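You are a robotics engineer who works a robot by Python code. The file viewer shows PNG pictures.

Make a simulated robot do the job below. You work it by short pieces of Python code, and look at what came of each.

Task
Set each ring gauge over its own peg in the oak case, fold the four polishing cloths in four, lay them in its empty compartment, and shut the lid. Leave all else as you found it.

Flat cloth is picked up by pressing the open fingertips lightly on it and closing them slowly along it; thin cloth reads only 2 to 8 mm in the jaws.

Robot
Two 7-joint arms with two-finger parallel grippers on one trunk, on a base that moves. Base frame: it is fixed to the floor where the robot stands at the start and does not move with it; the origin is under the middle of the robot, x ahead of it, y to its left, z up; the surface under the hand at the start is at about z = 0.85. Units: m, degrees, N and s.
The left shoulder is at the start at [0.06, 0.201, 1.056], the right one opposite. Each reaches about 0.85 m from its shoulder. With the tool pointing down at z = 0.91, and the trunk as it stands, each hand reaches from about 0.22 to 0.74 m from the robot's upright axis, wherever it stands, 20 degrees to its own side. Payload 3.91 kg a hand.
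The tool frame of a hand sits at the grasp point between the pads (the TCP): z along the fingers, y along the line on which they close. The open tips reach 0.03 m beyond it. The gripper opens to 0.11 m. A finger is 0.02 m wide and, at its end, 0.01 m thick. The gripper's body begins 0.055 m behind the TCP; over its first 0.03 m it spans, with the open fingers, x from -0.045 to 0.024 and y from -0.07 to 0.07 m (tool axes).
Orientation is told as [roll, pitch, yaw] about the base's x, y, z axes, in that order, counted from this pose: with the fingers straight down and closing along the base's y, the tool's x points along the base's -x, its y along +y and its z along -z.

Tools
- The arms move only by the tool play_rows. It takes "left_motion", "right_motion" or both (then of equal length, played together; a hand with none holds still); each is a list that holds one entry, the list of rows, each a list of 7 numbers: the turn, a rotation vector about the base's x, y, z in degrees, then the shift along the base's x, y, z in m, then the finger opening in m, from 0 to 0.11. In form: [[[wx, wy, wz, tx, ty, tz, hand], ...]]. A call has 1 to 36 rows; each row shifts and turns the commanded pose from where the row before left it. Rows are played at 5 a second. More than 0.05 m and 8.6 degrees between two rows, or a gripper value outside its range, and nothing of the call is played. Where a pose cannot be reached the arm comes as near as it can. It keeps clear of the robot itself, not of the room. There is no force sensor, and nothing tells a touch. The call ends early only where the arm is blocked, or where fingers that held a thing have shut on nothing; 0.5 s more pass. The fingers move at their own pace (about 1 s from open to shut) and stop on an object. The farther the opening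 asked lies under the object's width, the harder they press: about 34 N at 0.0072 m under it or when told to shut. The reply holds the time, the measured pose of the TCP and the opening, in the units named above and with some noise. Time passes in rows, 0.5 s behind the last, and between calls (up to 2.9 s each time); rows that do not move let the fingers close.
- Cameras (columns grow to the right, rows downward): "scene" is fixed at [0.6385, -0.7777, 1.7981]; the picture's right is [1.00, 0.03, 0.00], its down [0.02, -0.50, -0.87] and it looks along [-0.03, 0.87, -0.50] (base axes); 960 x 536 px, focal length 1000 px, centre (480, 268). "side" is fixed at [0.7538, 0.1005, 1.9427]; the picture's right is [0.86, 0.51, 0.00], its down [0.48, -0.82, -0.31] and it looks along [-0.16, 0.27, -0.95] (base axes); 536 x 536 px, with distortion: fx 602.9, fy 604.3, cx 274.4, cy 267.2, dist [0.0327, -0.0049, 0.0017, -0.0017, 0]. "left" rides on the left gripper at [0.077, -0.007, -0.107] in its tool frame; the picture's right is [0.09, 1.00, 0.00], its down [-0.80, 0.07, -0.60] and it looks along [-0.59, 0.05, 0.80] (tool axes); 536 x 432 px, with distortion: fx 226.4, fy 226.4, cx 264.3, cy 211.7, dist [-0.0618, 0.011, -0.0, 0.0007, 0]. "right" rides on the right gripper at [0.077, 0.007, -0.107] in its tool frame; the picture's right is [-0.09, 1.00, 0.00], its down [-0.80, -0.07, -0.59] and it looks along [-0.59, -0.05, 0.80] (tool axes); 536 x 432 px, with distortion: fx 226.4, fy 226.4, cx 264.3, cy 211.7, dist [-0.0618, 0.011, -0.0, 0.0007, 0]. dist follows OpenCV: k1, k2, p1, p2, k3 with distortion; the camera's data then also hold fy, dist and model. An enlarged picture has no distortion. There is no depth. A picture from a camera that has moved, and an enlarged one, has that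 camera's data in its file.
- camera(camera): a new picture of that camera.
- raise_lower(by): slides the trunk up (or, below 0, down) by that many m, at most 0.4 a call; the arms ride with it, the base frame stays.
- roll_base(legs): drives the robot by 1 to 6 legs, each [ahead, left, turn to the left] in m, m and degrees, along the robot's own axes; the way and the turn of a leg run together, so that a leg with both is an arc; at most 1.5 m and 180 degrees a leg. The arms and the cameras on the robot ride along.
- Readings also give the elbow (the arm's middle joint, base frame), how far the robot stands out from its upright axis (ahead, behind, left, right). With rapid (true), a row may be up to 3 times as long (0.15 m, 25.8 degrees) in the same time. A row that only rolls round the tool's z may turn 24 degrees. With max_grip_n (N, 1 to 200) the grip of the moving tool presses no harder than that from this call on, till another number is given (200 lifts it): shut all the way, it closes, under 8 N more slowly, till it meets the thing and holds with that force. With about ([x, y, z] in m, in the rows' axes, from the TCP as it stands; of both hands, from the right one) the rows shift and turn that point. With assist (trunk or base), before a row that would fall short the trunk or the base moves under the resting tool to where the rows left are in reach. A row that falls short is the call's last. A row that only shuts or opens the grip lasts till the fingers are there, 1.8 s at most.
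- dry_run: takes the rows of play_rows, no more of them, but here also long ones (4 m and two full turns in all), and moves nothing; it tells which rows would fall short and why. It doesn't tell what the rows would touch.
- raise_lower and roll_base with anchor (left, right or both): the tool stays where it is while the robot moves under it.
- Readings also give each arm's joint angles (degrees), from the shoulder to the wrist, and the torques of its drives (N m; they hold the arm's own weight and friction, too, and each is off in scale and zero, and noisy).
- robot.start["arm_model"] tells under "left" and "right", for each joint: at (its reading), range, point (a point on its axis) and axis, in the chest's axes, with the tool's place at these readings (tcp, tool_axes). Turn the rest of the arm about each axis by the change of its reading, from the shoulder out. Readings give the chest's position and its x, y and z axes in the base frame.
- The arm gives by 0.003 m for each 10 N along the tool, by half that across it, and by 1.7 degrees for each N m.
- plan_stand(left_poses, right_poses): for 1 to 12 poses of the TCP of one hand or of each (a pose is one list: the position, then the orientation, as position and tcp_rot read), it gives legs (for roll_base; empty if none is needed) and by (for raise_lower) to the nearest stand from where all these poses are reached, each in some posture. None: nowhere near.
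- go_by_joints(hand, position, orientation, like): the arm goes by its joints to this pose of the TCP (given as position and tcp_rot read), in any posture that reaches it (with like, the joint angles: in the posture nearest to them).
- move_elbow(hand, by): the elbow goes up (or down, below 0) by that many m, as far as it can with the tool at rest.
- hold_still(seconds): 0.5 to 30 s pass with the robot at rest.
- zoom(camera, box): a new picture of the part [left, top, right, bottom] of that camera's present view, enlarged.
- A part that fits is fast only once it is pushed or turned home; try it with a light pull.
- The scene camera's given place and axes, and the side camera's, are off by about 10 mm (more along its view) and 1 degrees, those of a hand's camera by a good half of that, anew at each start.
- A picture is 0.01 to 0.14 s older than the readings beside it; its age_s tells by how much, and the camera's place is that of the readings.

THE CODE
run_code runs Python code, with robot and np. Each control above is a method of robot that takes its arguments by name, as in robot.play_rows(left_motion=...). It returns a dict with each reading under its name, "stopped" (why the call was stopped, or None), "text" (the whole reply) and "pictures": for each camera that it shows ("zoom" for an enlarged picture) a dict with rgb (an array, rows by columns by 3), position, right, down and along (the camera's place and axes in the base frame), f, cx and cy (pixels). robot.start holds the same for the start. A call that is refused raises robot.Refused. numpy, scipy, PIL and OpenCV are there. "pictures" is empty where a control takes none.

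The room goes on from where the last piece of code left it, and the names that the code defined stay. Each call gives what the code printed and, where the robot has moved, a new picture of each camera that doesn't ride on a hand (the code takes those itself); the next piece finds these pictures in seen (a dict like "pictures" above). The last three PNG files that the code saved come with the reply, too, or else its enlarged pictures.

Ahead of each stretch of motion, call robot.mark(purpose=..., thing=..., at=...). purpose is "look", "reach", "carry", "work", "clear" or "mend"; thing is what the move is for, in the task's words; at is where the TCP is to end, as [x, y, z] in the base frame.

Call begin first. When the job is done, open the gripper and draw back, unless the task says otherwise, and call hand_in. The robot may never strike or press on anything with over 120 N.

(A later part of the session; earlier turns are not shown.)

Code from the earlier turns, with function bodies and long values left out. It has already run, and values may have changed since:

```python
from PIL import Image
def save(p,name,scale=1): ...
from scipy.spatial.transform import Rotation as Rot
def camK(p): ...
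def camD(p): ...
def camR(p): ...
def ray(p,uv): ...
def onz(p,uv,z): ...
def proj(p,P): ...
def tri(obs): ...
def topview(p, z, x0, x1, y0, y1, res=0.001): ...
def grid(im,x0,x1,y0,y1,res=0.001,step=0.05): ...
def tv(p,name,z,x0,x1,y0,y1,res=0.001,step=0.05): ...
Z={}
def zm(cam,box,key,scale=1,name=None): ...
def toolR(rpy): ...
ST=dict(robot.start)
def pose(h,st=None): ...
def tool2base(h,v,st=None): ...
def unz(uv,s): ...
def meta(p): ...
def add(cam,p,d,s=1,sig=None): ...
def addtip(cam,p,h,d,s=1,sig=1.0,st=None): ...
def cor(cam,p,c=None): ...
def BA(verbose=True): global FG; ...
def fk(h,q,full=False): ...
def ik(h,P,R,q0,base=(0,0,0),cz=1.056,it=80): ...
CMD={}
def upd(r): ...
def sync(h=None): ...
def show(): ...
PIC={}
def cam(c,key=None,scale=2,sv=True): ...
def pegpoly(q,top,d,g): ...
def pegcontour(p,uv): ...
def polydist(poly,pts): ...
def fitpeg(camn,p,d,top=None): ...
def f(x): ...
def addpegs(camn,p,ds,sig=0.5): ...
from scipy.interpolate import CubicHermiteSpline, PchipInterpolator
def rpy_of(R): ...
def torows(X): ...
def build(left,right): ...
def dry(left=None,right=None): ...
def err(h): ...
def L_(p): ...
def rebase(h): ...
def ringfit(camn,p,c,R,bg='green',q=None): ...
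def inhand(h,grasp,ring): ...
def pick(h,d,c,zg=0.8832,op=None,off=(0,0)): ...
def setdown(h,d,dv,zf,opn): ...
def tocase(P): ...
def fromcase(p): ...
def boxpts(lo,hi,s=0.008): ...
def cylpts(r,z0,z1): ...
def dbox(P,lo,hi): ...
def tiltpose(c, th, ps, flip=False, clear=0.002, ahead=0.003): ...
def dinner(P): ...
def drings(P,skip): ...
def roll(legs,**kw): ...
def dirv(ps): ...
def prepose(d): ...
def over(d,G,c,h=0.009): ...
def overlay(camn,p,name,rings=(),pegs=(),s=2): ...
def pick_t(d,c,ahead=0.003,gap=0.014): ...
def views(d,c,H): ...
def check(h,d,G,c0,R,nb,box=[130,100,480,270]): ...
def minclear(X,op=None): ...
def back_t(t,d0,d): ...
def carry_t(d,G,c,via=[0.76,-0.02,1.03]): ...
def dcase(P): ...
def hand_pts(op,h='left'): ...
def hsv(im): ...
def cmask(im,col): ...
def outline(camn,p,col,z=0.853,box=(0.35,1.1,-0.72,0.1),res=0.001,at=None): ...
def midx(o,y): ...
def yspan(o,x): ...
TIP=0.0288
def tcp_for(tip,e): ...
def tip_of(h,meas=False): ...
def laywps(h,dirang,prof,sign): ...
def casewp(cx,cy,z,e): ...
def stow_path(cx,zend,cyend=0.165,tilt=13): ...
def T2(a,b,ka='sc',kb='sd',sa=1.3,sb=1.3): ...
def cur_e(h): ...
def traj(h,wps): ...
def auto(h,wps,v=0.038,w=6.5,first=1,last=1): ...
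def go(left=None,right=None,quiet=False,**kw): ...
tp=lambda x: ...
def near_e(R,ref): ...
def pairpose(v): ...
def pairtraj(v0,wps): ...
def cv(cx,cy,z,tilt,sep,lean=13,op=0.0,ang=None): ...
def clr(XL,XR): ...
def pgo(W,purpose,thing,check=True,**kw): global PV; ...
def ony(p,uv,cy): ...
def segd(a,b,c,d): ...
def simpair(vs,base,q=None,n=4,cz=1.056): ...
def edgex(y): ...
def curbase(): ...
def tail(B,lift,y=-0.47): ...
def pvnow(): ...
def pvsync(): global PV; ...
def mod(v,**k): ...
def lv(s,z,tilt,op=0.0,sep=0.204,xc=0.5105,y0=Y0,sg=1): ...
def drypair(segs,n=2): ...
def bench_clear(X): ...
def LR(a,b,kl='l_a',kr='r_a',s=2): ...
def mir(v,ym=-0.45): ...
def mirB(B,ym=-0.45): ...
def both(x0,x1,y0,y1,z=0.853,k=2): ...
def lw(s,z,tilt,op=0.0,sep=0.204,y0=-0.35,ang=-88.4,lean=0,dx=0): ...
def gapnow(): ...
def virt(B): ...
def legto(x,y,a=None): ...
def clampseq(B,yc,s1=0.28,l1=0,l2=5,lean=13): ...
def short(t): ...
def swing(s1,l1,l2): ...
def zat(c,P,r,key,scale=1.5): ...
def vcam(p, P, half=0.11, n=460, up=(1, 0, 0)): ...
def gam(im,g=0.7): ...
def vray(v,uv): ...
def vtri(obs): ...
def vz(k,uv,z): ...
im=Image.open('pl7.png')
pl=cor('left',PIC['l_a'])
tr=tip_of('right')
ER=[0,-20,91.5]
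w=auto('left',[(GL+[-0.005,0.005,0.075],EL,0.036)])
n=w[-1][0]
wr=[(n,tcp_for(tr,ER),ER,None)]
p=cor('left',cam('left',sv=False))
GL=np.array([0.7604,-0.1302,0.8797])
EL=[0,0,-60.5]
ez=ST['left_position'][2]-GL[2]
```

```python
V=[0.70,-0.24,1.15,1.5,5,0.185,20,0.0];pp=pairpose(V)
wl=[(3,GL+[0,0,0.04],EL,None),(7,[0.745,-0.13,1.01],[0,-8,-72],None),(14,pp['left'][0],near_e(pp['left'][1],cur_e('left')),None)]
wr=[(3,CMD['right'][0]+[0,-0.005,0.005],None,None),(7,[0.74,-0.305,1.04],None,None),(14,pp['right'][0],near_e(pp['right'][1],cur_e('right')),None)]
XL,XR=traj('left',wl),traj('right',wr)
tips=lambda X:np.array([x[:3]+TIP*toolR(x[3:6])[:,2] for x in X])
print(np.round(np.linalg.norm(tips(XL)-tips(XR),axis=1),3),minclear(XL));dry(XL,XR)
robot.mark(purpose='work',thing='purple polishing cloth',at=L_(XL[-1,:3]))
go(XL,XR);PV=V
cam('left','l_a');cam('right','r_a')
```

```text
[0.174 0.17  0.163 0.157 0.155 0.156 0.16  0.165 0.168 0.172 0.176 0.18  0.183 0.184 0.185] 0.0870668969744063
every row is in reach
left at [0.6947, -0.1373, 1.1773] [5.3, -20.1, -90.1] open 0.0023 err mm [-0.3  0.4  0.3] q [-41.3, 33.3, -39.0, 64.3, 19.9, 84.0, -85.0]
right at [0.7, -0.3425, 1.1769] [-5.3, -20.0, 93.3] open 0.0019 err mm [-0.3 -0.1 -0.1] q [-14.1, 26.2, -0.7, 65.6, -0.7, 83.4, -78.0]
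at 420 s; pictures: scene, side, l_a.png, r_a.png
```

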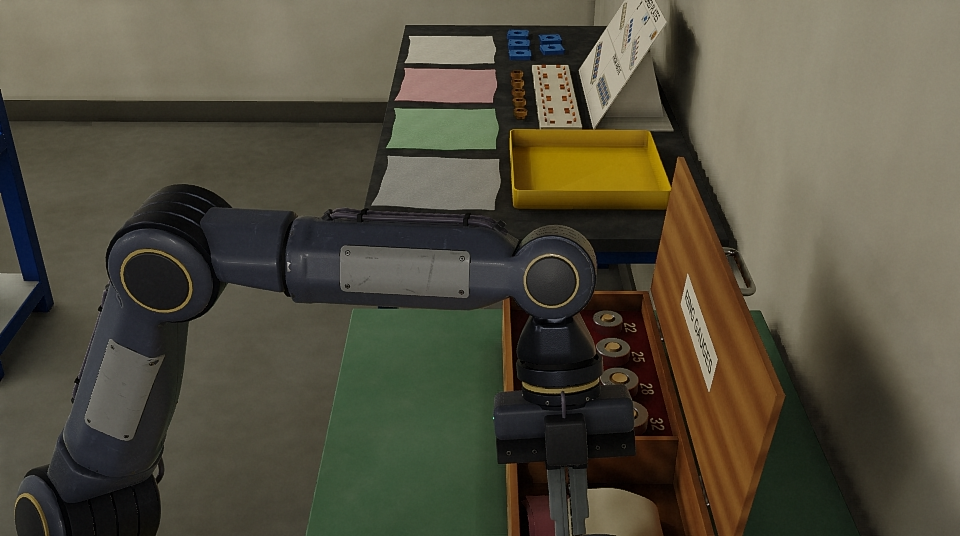

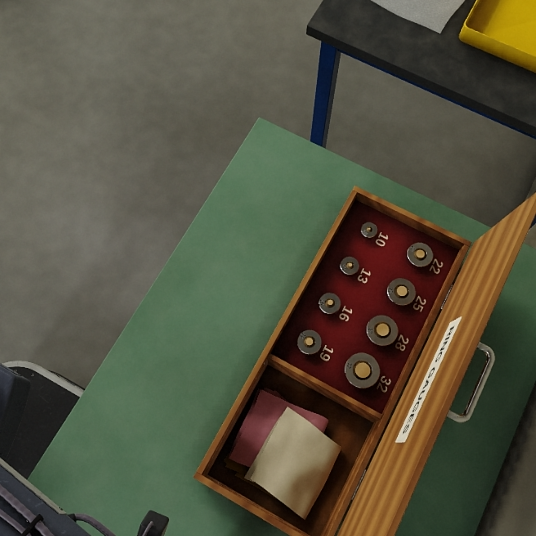

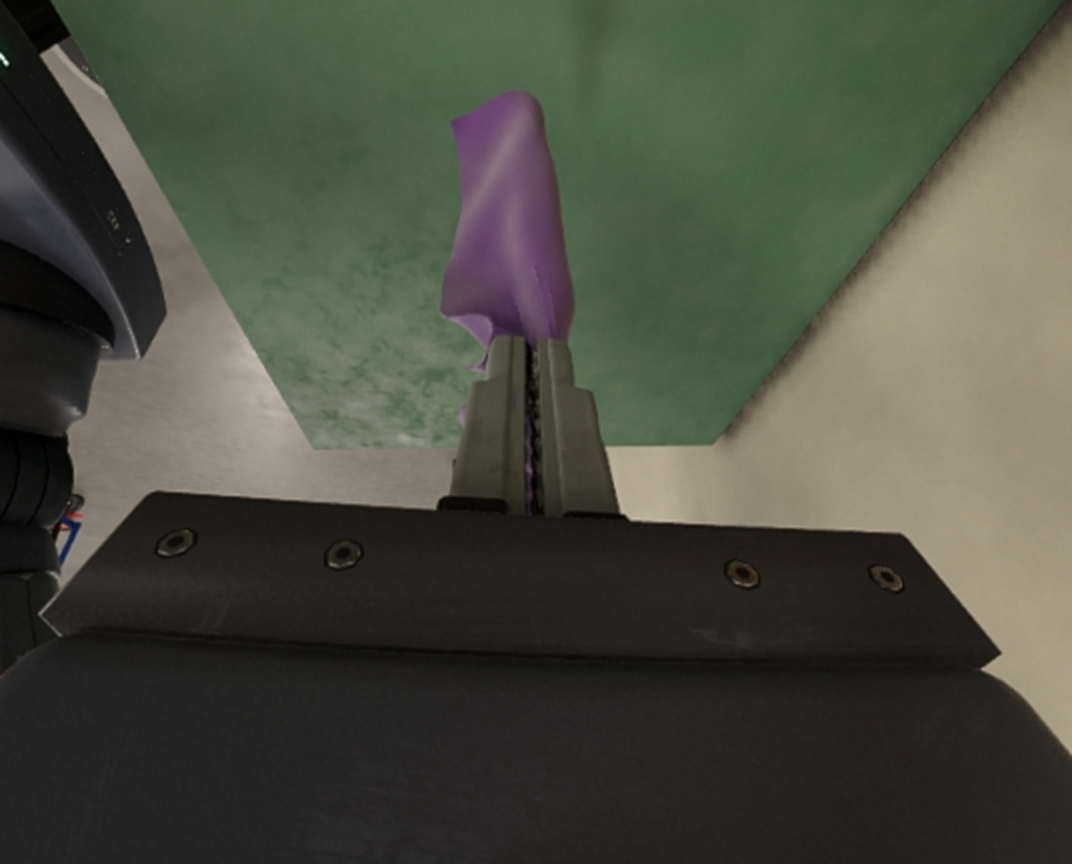

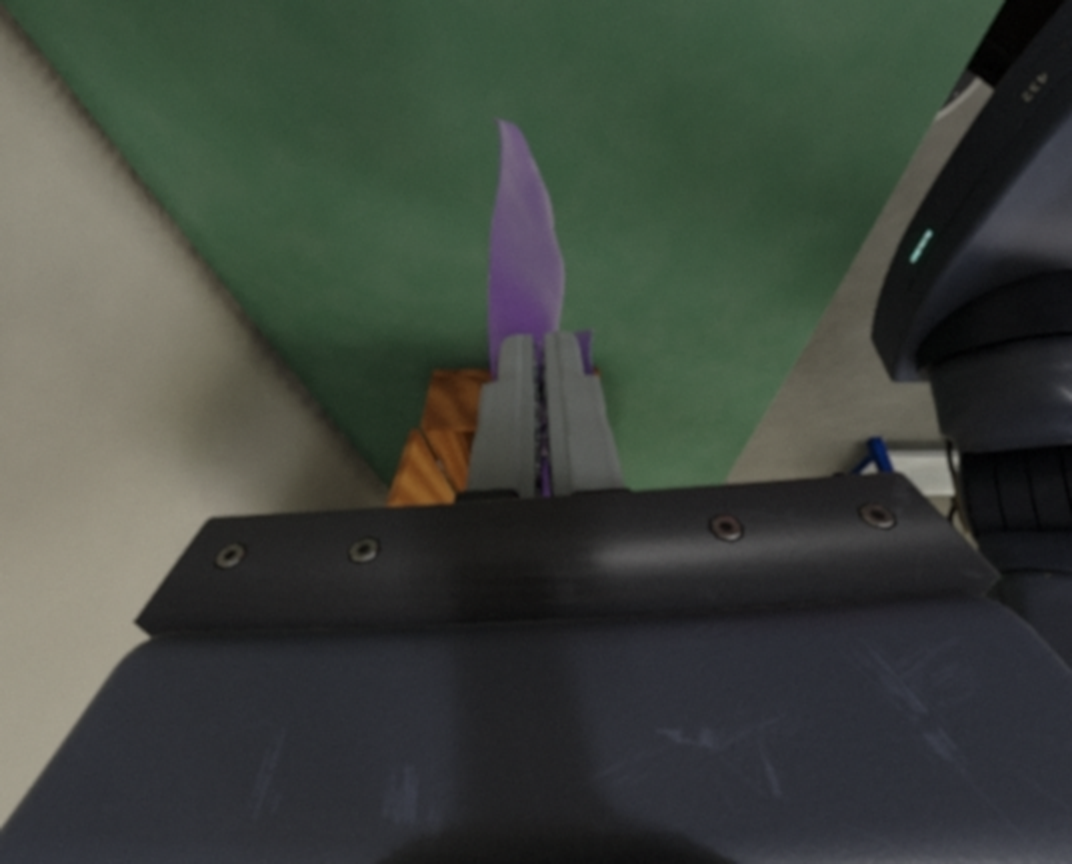

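```python
p=zm('left',[175,30,335,250],'lz',1.6);Z['lz']=cor('left',p);Image.fromarray(gam(Image.open('lz.png'),0.7)).save('lz.png')
p=zm('right',[190,40,350,250],'rz',1.6);Z['rz']=cor('right',p);Image.fromarray(gam(Image.open('rz.png'),0.7)).save('rz.png')
LR((451,123),(591,332));LR((442,314),(498,119));LR((466,369),(498,119))
pl=cor('left',PIC['l_a']);pr=cor('right',PIC['r_a'])
for y in(-0.34,-0.35,-0.36):
    d=ray(pr,unz((498,119),2))[0];o=np.array(pr['position']);X=o+d*(y-o[1])/d[1];print(np.round(X,3),proj(pl,X)*2)
```

```text
[ 0.6691 -0.1534  0.9602] [[3.8, 0.2], [2.5, 0.1]]
[ 0.695  -0.3207  0.9505] [[24.0, 5.2], [35.0, 3.7]]
[ 0.7028 -0.3412  0.9908] [[16.3, 2.8], [27.4, 0.5]]
[ 0.733 -0.34   0.984] [531.3973 367.7779]
[ 0.729 -0.35   1.008] [527.8235 396.738 ]
[ 0.725 -0.36   1.033] [524.1431 426.6028]
at 421 s; pictures: lz.png, rz.png
```

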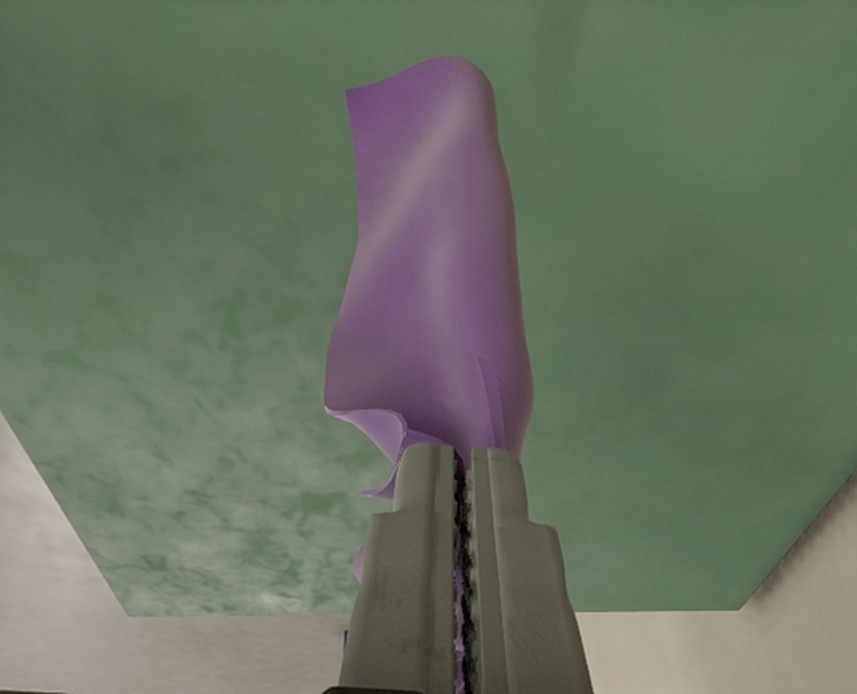

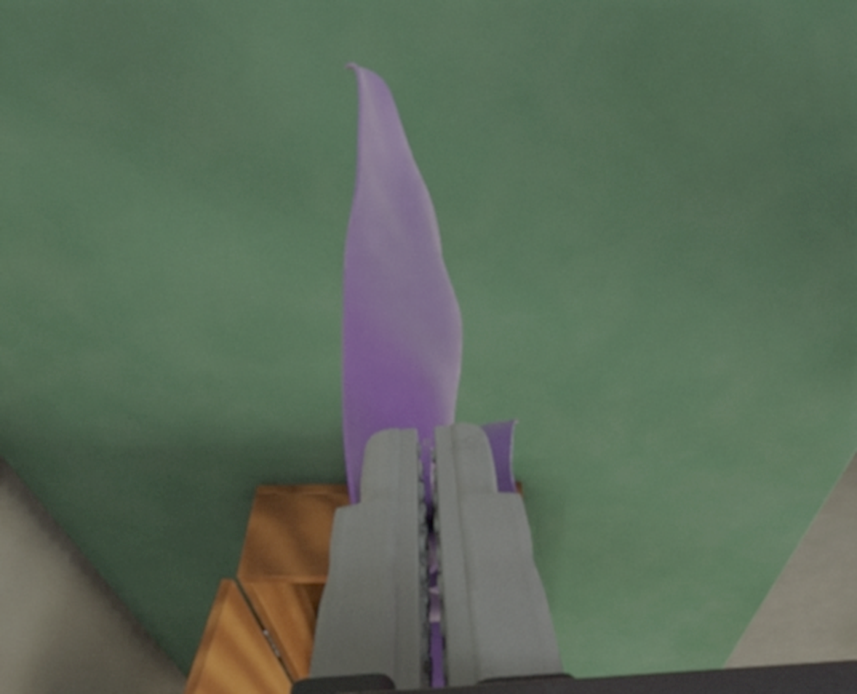

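```python
tq0={h:np.array(ST[h+'_joint torques']) for h in('left','right')}
pgo([(6,[0.735,-0.25,1.15,1.5,5,0.215,20,0.0])],'work','purple polishing cloth',check=False)
for h in tq0: print(np.round(np.array(ST[h+'_joint torques'])-tq0[h],2))
def look2(g=0.7,bl=(175,30,335,250),br=(190,30,350,250)):
    for c,b,k in(('left',bl,'lz'),('right',br,'rz')):
        p=zm(c,list(b),k,1.6);Z[k]=cor(c,p);Image.fromarray(gam(Image.open(k+'.png'),g)).save(k+'.png')
def LRz(a,b):
    X,r=tri([(Z['lz'],unz(a,1.6)),(Z['rz'],unz(b,1.6))]);print(np.round(X,4),r);return X
look2()
```

```text
left at [0.7294, -0.1332, 1.1771] [5.3, -20.1, -90.1] open 0.0023 err mm [-0.2 -0.4  0.1] q [-35.4, 39.1, -37.2, 54.3, 22.1, 87.9, -85.7]
right at [0.7361, -0.3666, 1.1765] [-5.4, -20.1, 93.3] open 0.0019 err mm [ 0.4  0.8 -0.5] q [-10.5, 31.9, -0.9, 55.3, -0.1, 87.9, -81.9]
[-0.06 -2.57 -0.54  0.3  -0.12 -0.09 -0.06]
[-0.31 -2.22 -0.57  0.31 -0.2  -0.04  0.  ]
at 424 s; pictures: scene, side, lz.png, rz.png
```

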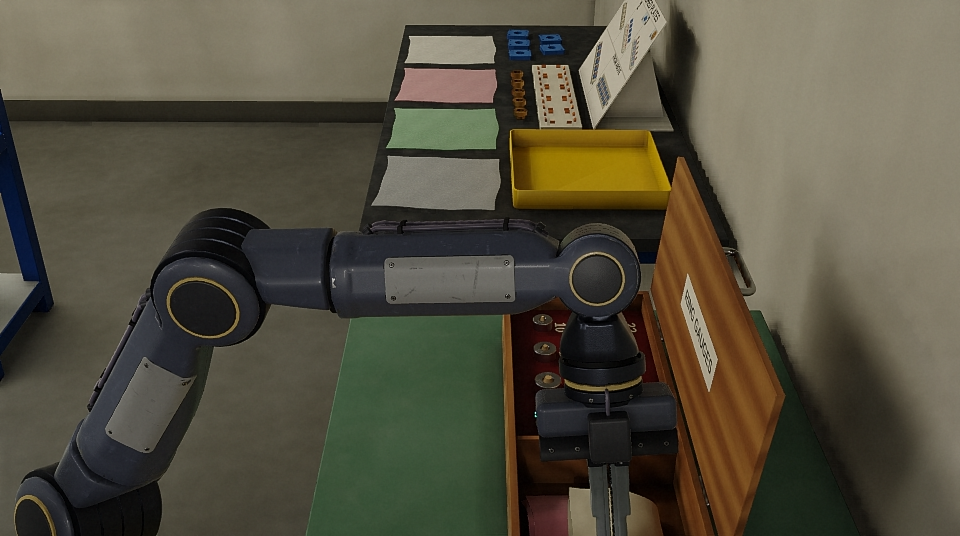

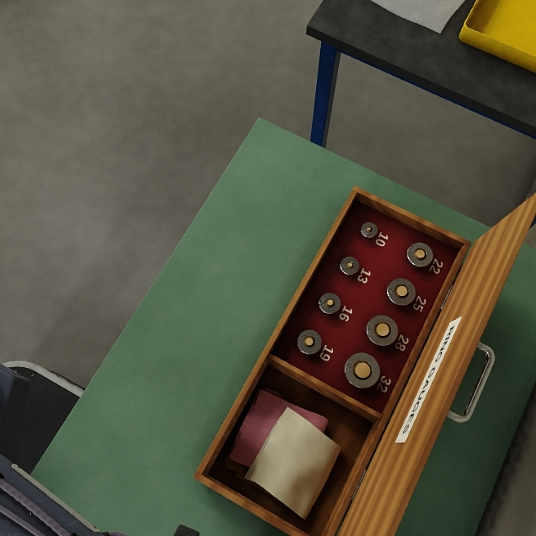

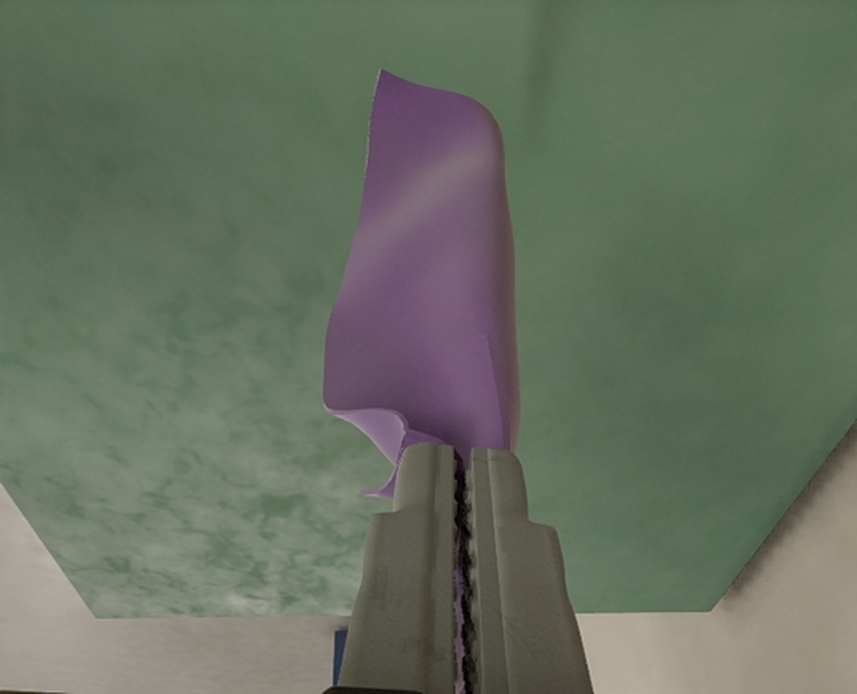

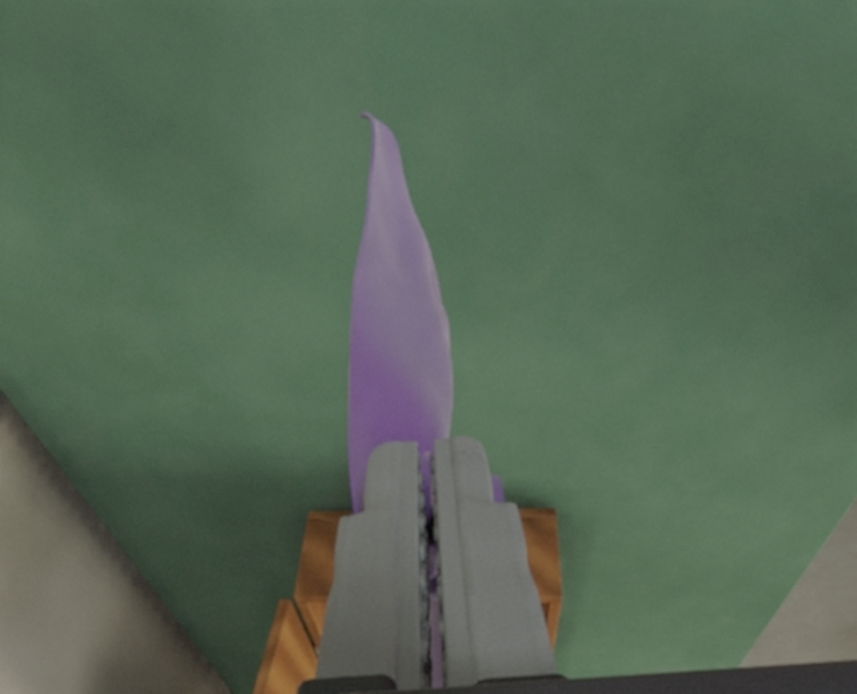

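```python
LRz((380,68),(500,478))
def alongray(p,uv,zs):
    return [np.round(onz(p,unz(uv,1.6),z),3).tolist() for z in zs]
print('L corner',alongray(Z['lz'],(380,68),(0.90,0.93,0.96)))
print('L bulge',alongray(Z['lz'],(490,110),(0.90,0.93,0.96)))
print('L kink',alongray(Z['lz'],(325,408),(1.06,1.09,1.12,1.14)))
print('R corner',alongray(Z['rz'],(362,115),(0.89,0.91,0.93,0.96)))
print(tip_of('left'),tip_of('right'))
cam('left','l_a');cam('right','r_a')
```

```text
[ 0.7125 -0.1366  0.9562] [[-3.4, -0.2], [-1.9, 0.0]]
L corner [[0.715, -0.157, 0.9], [0.715, -0.146, 0.93], [0.714, -0.135, 0.96]]
L bulge [[0.764, -0.169, 0.9], [0.76, -0.157, 0.93], [0.756, -0.145, 0.96]]
L kink [[0.697, -0.203, 1.06], [0.699, -0.176, 1.09], [0.702, -0.148, 1.12], [0.704, -0.129, 1.14]]
R corner [[0.783, -0.32, 0.89], [0.78, -0.329, 0.91], [0.777, -0.337, 0.93], [0.773, -0.35, 0.96]]
[ 0.7322 -0.1425  1.15  ] [ 0.7378 -0.3575  1.15  ]
at 425 s; pictures: l_a.png, r_a.png
```

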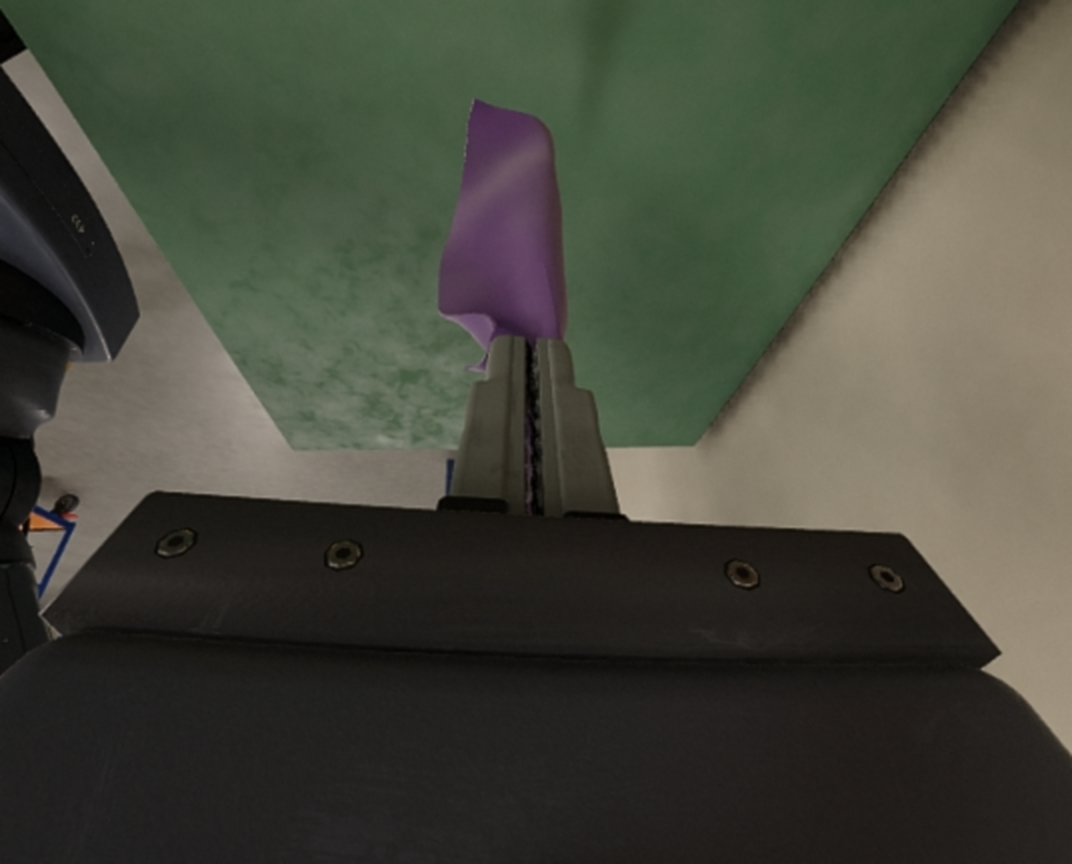

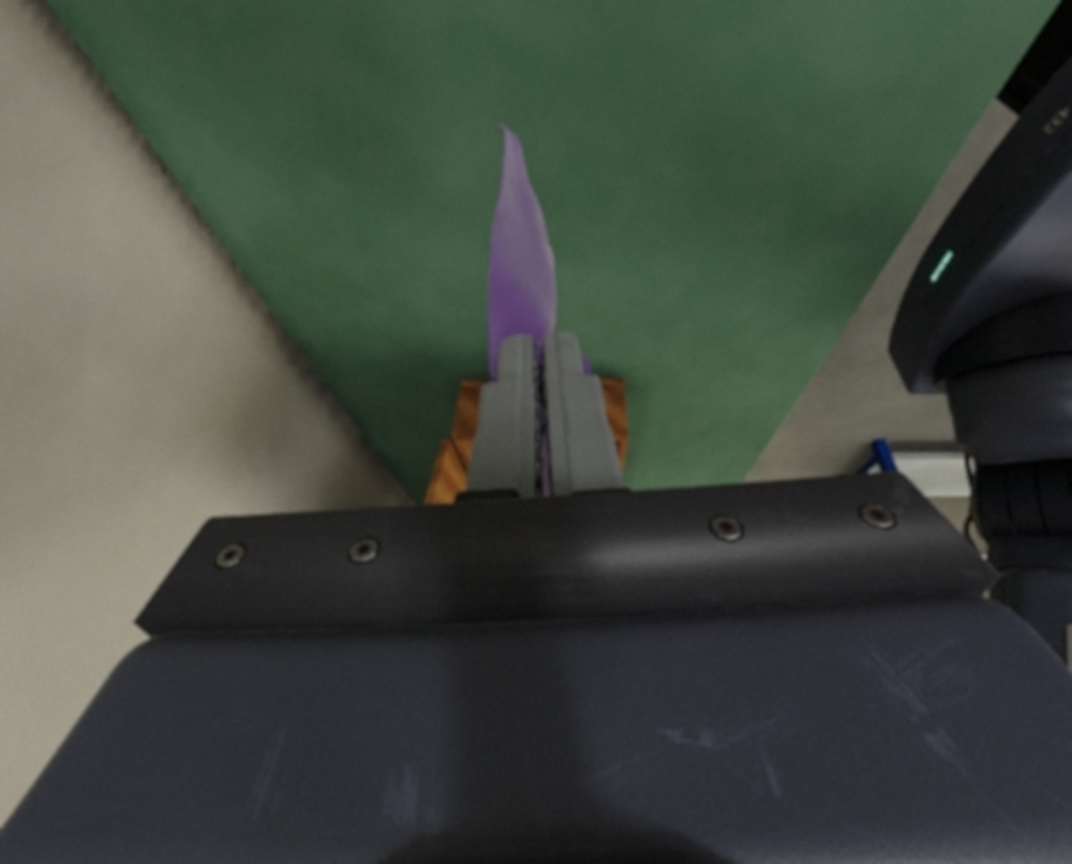

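```python
W=[(7,[0.815,-0.25,1.135,1.5,14,0.233,15,0.0])]
XL,XR=pairtraj(PV,W);dry(XL,XR)
pgo(W,'work','purple polishing cloth',check=False)
look2(bl=(160,30,320,250),br=(210,30,370,250))
```

```text
every row is in reach
left at [0.8055, -0.129, 1.1619] [14.3, -14.8, -92.4] open 0.0019 err mm [ 0.5 -2.7 -0.1] q [-30.2, 49.3, -38.4, 39.9, 22.6, 84.1, -88.0]
right at [0.8121, -0.3713, 1.1611] [-14.5, -14.9, 95.4] open 0.0019 err mm [ 0.6  2.8 -0.9] q [-10.4, 41.7, -2.1, 42.5, -4.8, 83.0, -85.3]
at 428 s; pictures: scene, side, lz.png, rz.png
```

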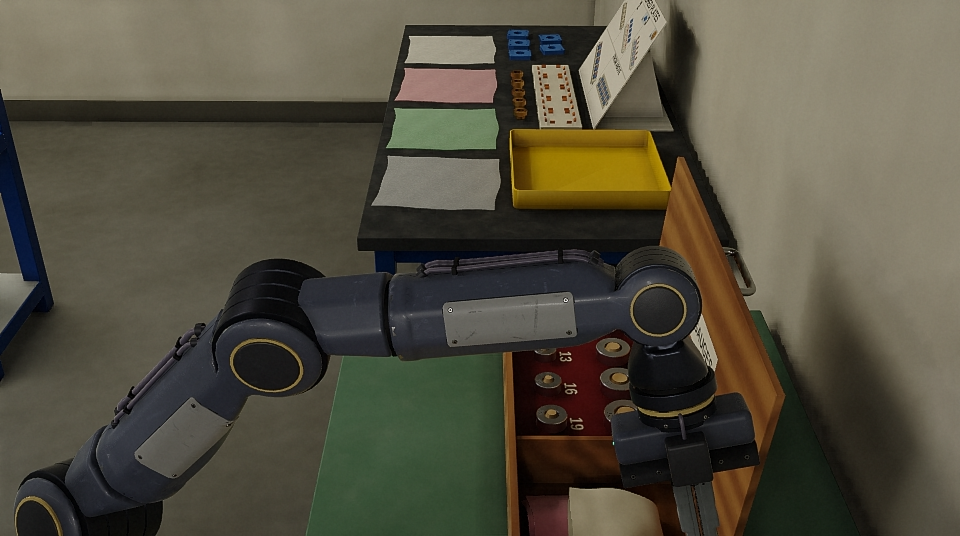

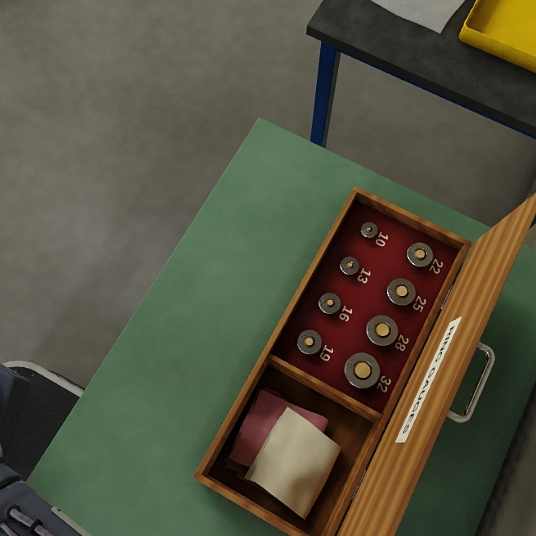

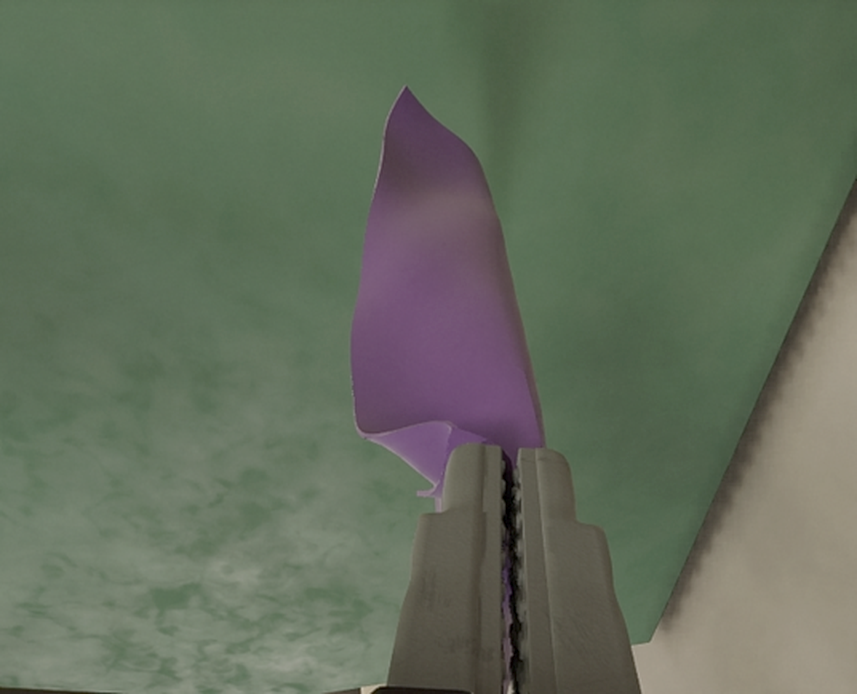

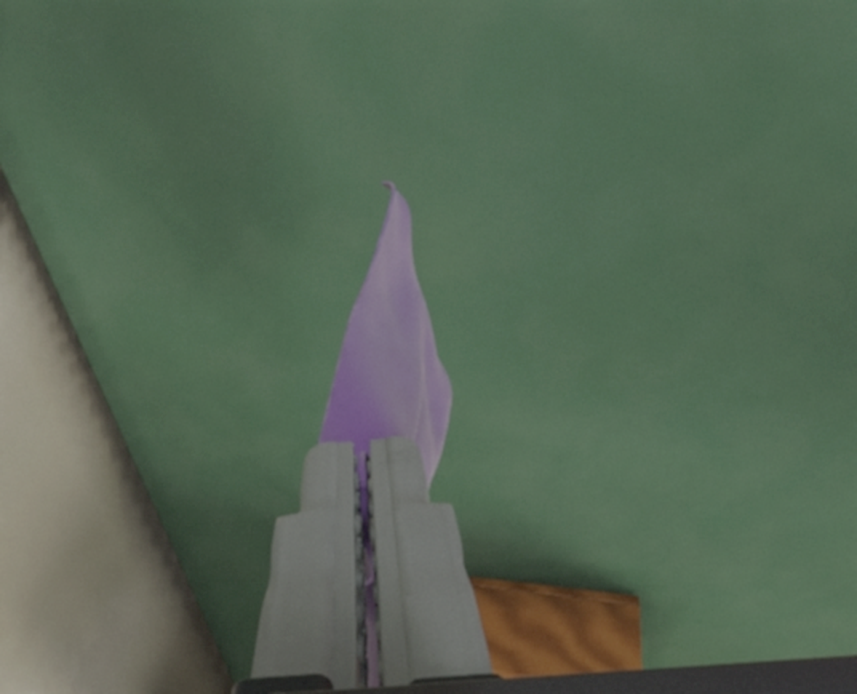

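```python
p=zm('left',[195,135,295,215],'lj',2);Z['lj']=cor('left',p);Image.fromarray(gam(Image.open('lj.png'),0.65)).save('lj.png')
p=zm('right',[230,130,330,250],'rj',1.6);Z['rj']=cor('right',p);Image.fromarray(gam(Image.open('rj.png'),0.65)).save('rj.png')
for n,uv in(('kink',(358,432)),('k2',(450,425)),('tip',(415,493)),('corner',(405,87))):
    print(n,alongray(Z['lz'],uv,(0.93,1.0,1.06,1.09,1.11,1.125)))
print(tip_of('left'),tip_of('right'),np.round(Z['lz']['position'],3))
```

```text
kink [[0.79, -0.286, 0.93], [0.787, -0.228, 1.0], [0.785, -0.178, 1.06], [0.784, -0.154, 1.09], [0.783, -0.137, 1.11], [0.782, -0.125, 1.125]]
k2 [[0.842, -0.284, 0.93], [0.827, -0.227, 1.0], [0.815, -0.178, 1.06], [0.808, -0.153, 1.09], [0.804, -0.137, 1.11], [0.801, -0.124, 1.125]]
tip [[0.822, -0.336, 0.93], [0.812, -0.267, 1.0], [0.803, -0.208, 1.06], [0.799, -0.178, 1.09], [0.796, -0.158, 1.11], [0.794, -0.143, 1.125]]
corner [[0.817, -0.122, 0.93], [0.808, -0.102, 1.0], [0.8, -0.084, 1.06], [0.797, -0.076, 1.09], [0.794, -0.07, 1.11], [0.792, -0.066, 1.125]]
[ 0.812  -0.1335  1.135 ] [ 0.818  -0.3665  1.135 ] [ 0.778 -0.034  1.236]
at 428 s; pictures: lj.png, rj.png
```

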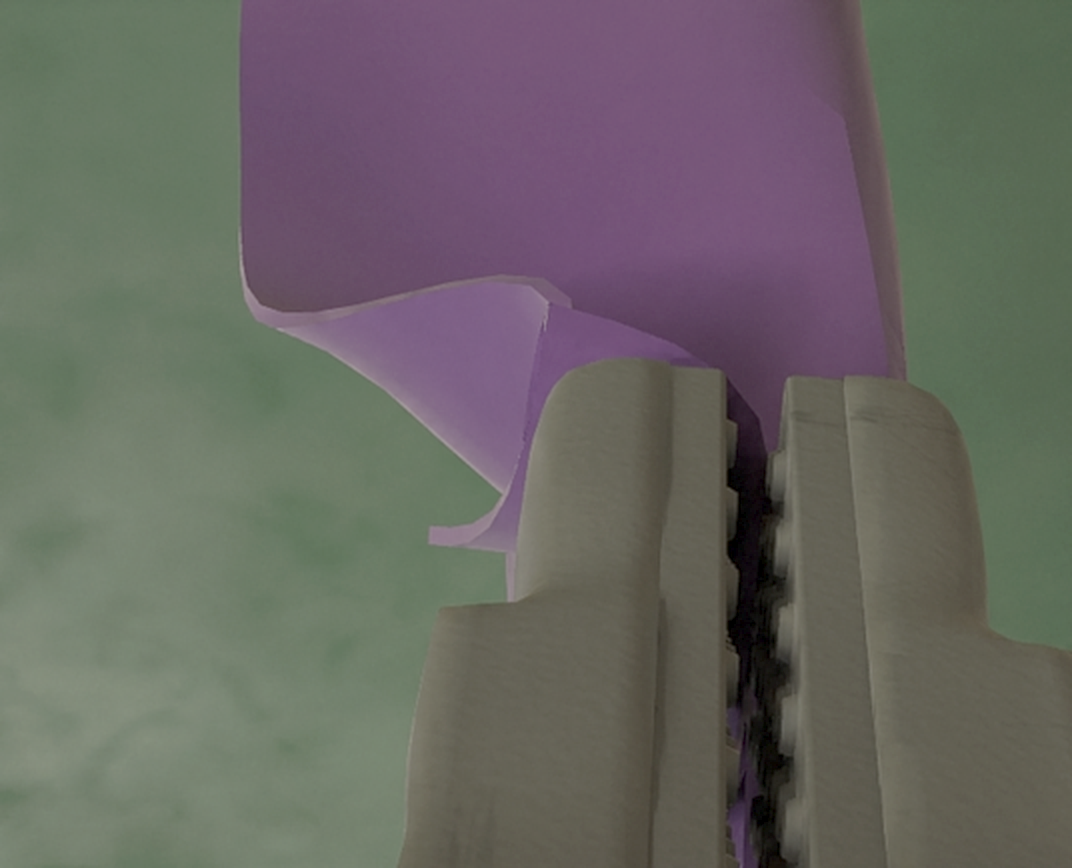

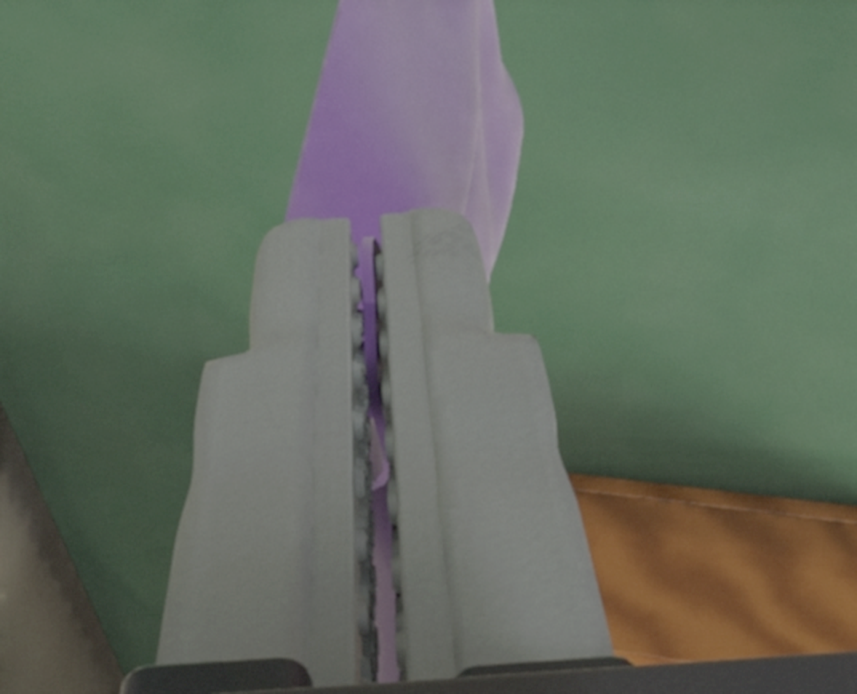

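```python
def hp(tip,yaw,tilt=0,lean=0):
    R=Rot.from_euler('y',-tilt,degrees=True).as_matrix()@toolR([0,-lean,yaw]);return np.array(tip,float)-TIP*R[:,2],R
def hw(h,items):
    e=cur_e(h);out=[]
    for n,(P,R),op in items:
        e=near_e(R,e);out.append((n,P,e,op))
    return out
def tiptraj(h,items):
    # items: (row, tip, yaw, tilt, lean, opening); interpolates the tip itself
    t0=tip_of(h);e0=cur_e(h);es=[e0];ts=[t0];ops=[CMD[h][2]];rows=[0]
    for n,tip,yaw,tilt,lean,op in items:
        es.append(near_e(hp(tip,yaw,tilt,lean)[1],es[-1]));ts.append(np.array(tip,float));ops.append(ops[-1] if op is None else op);rows.append(n)
    t=np.array(rows,float);V=np.c_[ts,es];d=PchipInterpolator(t,V).derivative()(t);d[0]*=0.3;d[-1]=0
    N=int(round(t[-1]));Wv=CubicHermiteSpline(t,V,d)(np.arange(N+1))
    return np.array([np.r_[w[:3]-TIP*toolR(w[3:6])[:,2],w[3:6],o] for w,o in zip(Wv,np.interp(np.arange(N+1),t,ops))])
yl=-0.145
XL=tiptraj('left',[(3,[0.785,-0.141,1.137],-100,14,13,None),(9,[0.62,yl,1.14],-140,16,5,None),(16,[0.475,yl,1.135],-166,18,0,None)])
XR=tiptraj('right',[(3,[0.79,-0.359,1.137],91.5,14,15,None),(9,[0.63,yl-0.207,1.14],93,12,15,None),(16,[0.495,yl-0.205,1.135],96,8,15,None)])
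print(np.round(np.linalg.norm(tips(XL)-tips(XR),axis=1),3));dry(XL,XR)
```

```text
[0.233 0.229 0.223 0.218 0.215 0.213 0.211 0.209 0.208 0.207 0.207 0.207 0.206 0.206 0.206 0.206 0.206]
every row is in reach
at 428 s; pictures: scene, side
```

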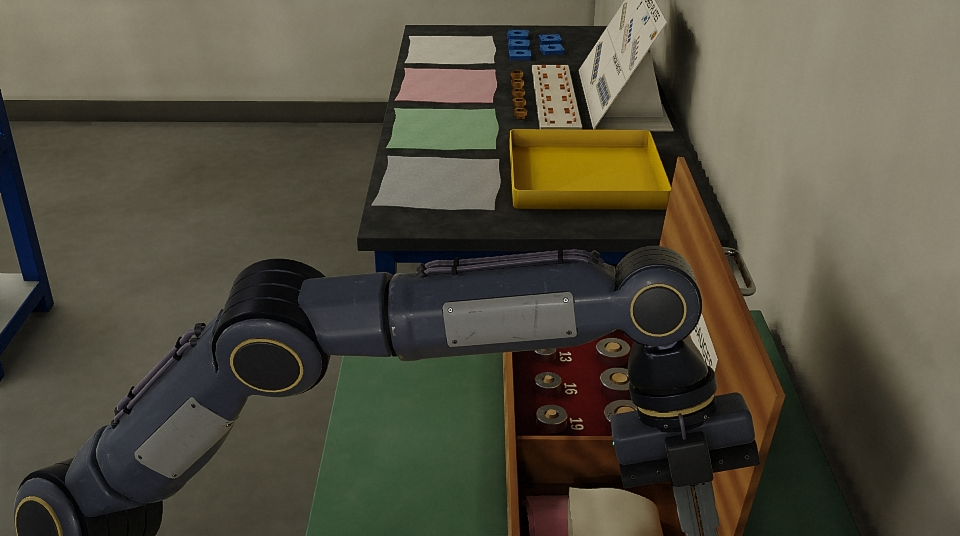

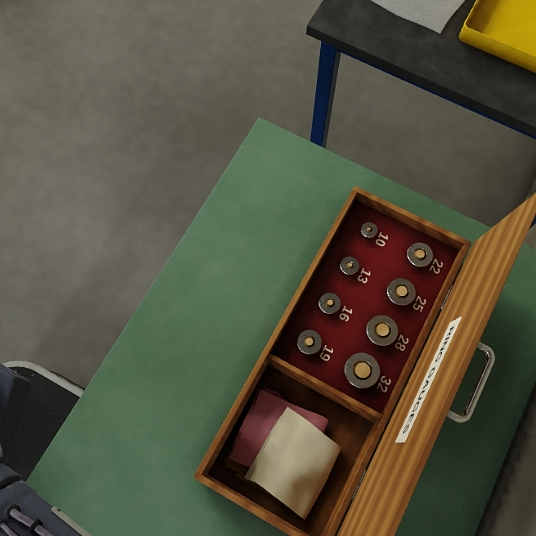

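```python
robot.mark(purpose='work',thing='purple polishing cloth',at=L_(XL[-1,:3]))
go(XL,XR)
for c in('left','right'):
    cam(c,c[0]+'_a');Image.fromarray(gam(Image.open(c[0]+'_a.png'),0.75)).save(c[0]+'_a.png')
```

```text
left at [0.466, -0.1449, 1.1631] [4.7, 17.3, -165.1] open 0.0023 err mm [-0.1  0.1  0.7] q [-79.7, -2.9, -27.2, 110.6, -27.9, 77.5, -110.7]
right at [0.4911, -0.3567, 1.1625] [-8.5, -14.3, 98.0] open 0.0019 err mm [-0.8  0.7 -0.2] q [-22.3, -8.1, 3.3, 108.1, -7.2, 75.9, -69.4]
at 434 s; pictures: scene, side, l_a.png, r_a.png
```

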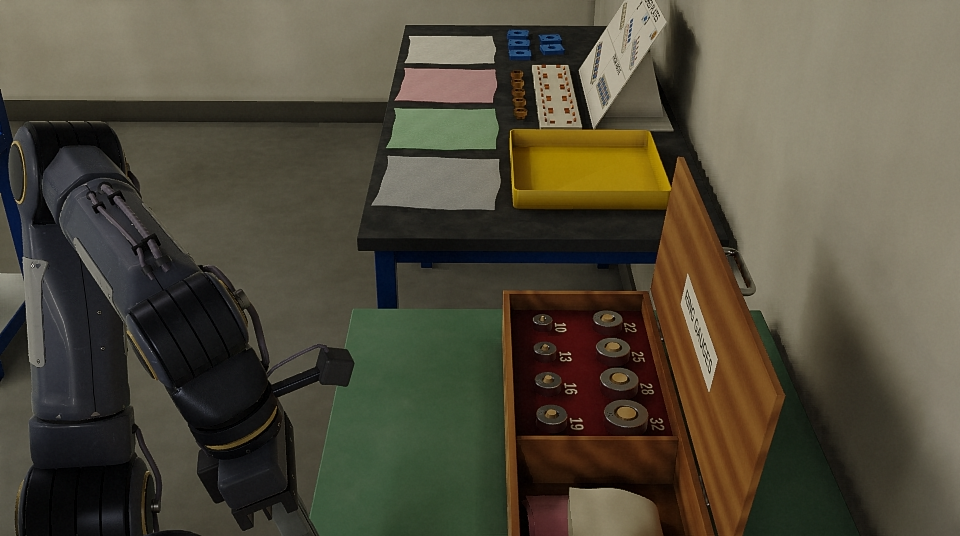

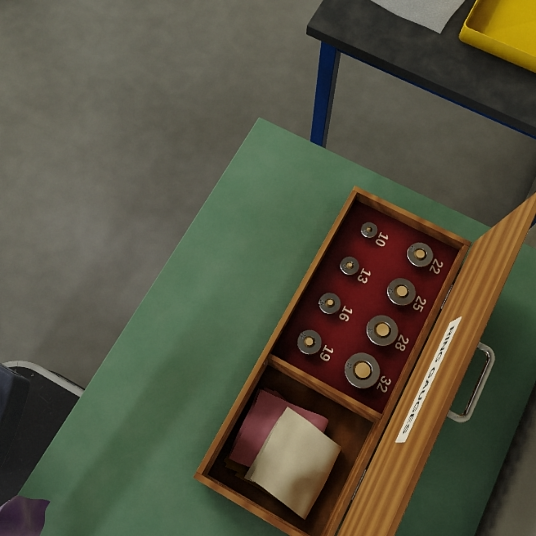

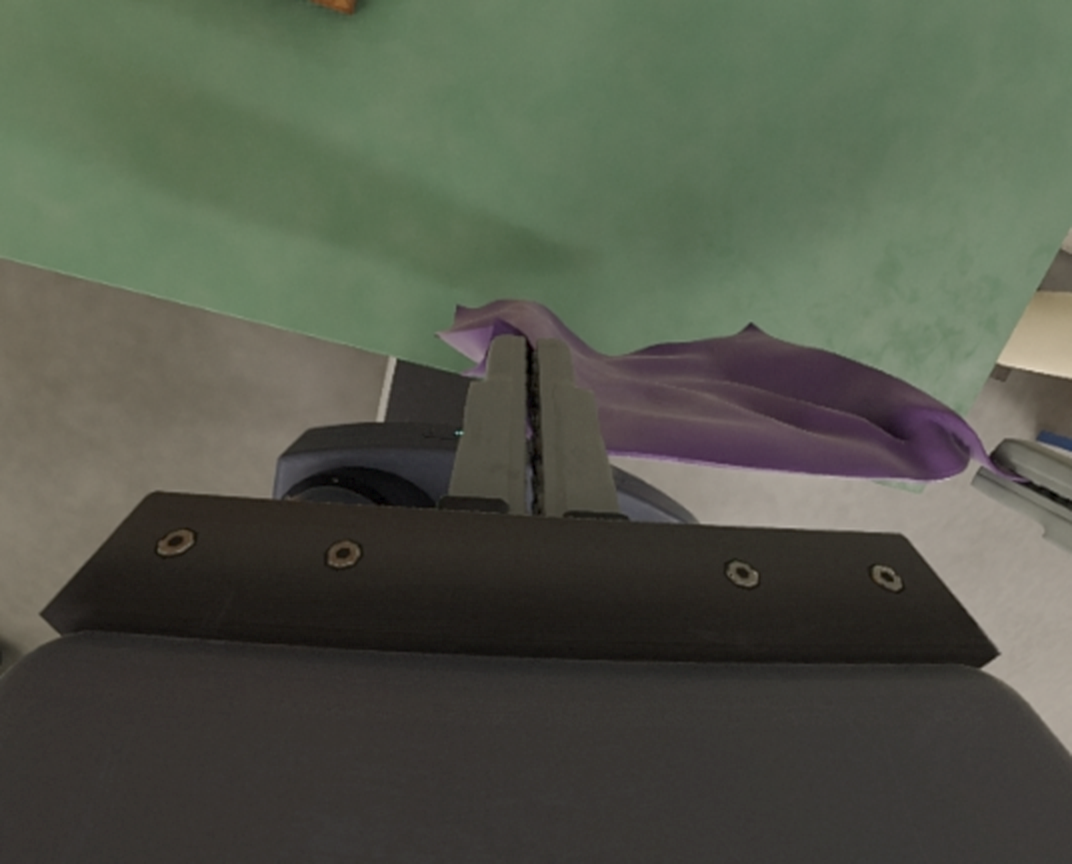

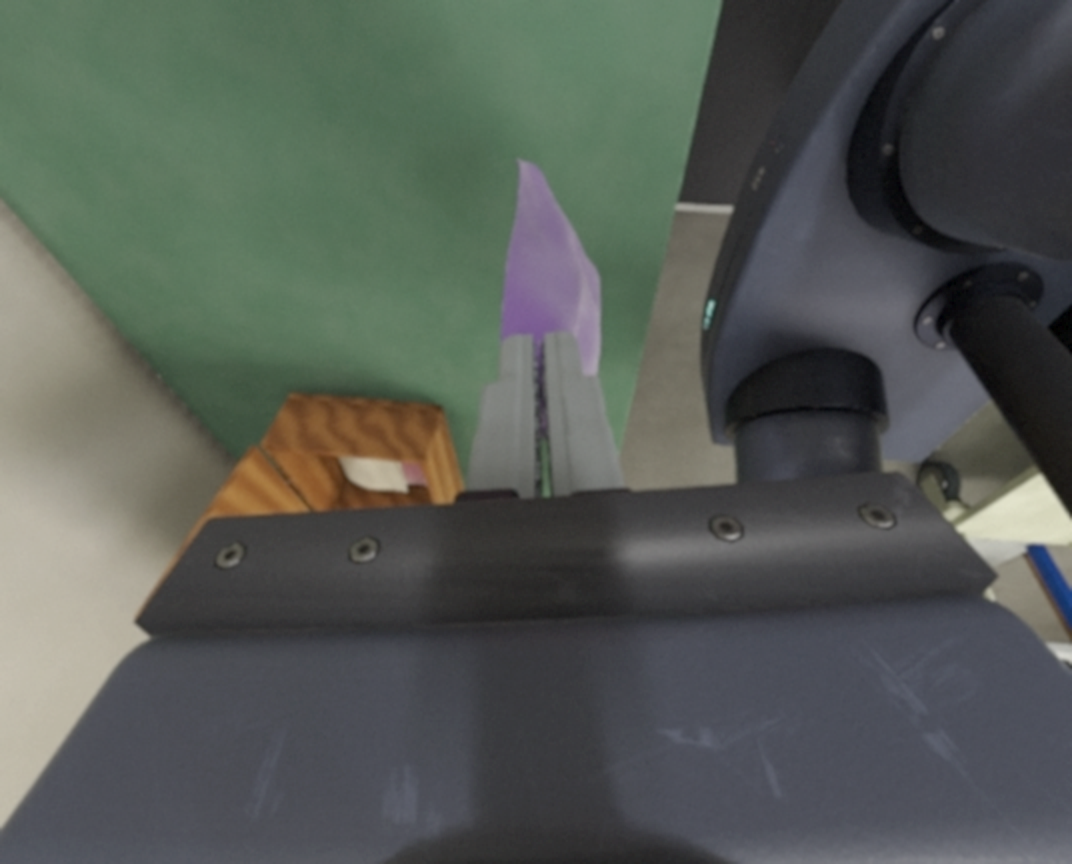

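```python
for c,b,k,s in(('left',[420,165,536,265],'lj',1.8),('left',[200,130,330,240],'lz',1.8),('side',[0,470,80,536],'sd',1.3)):
    p=zm(c,b,k,s);Z[k]=cor(c,p);Image.fromarray(gam(Image.open(k+'.png'),0.62)).save(k+'.png')
LR((751,322),(517,158))
```

```text
[ 0.5302 -0.337   0.9373] [[0.2, -0.4], [0.6, 0.0]]
at 434 s; pictures: lj.png, lz.png, sd.png
```

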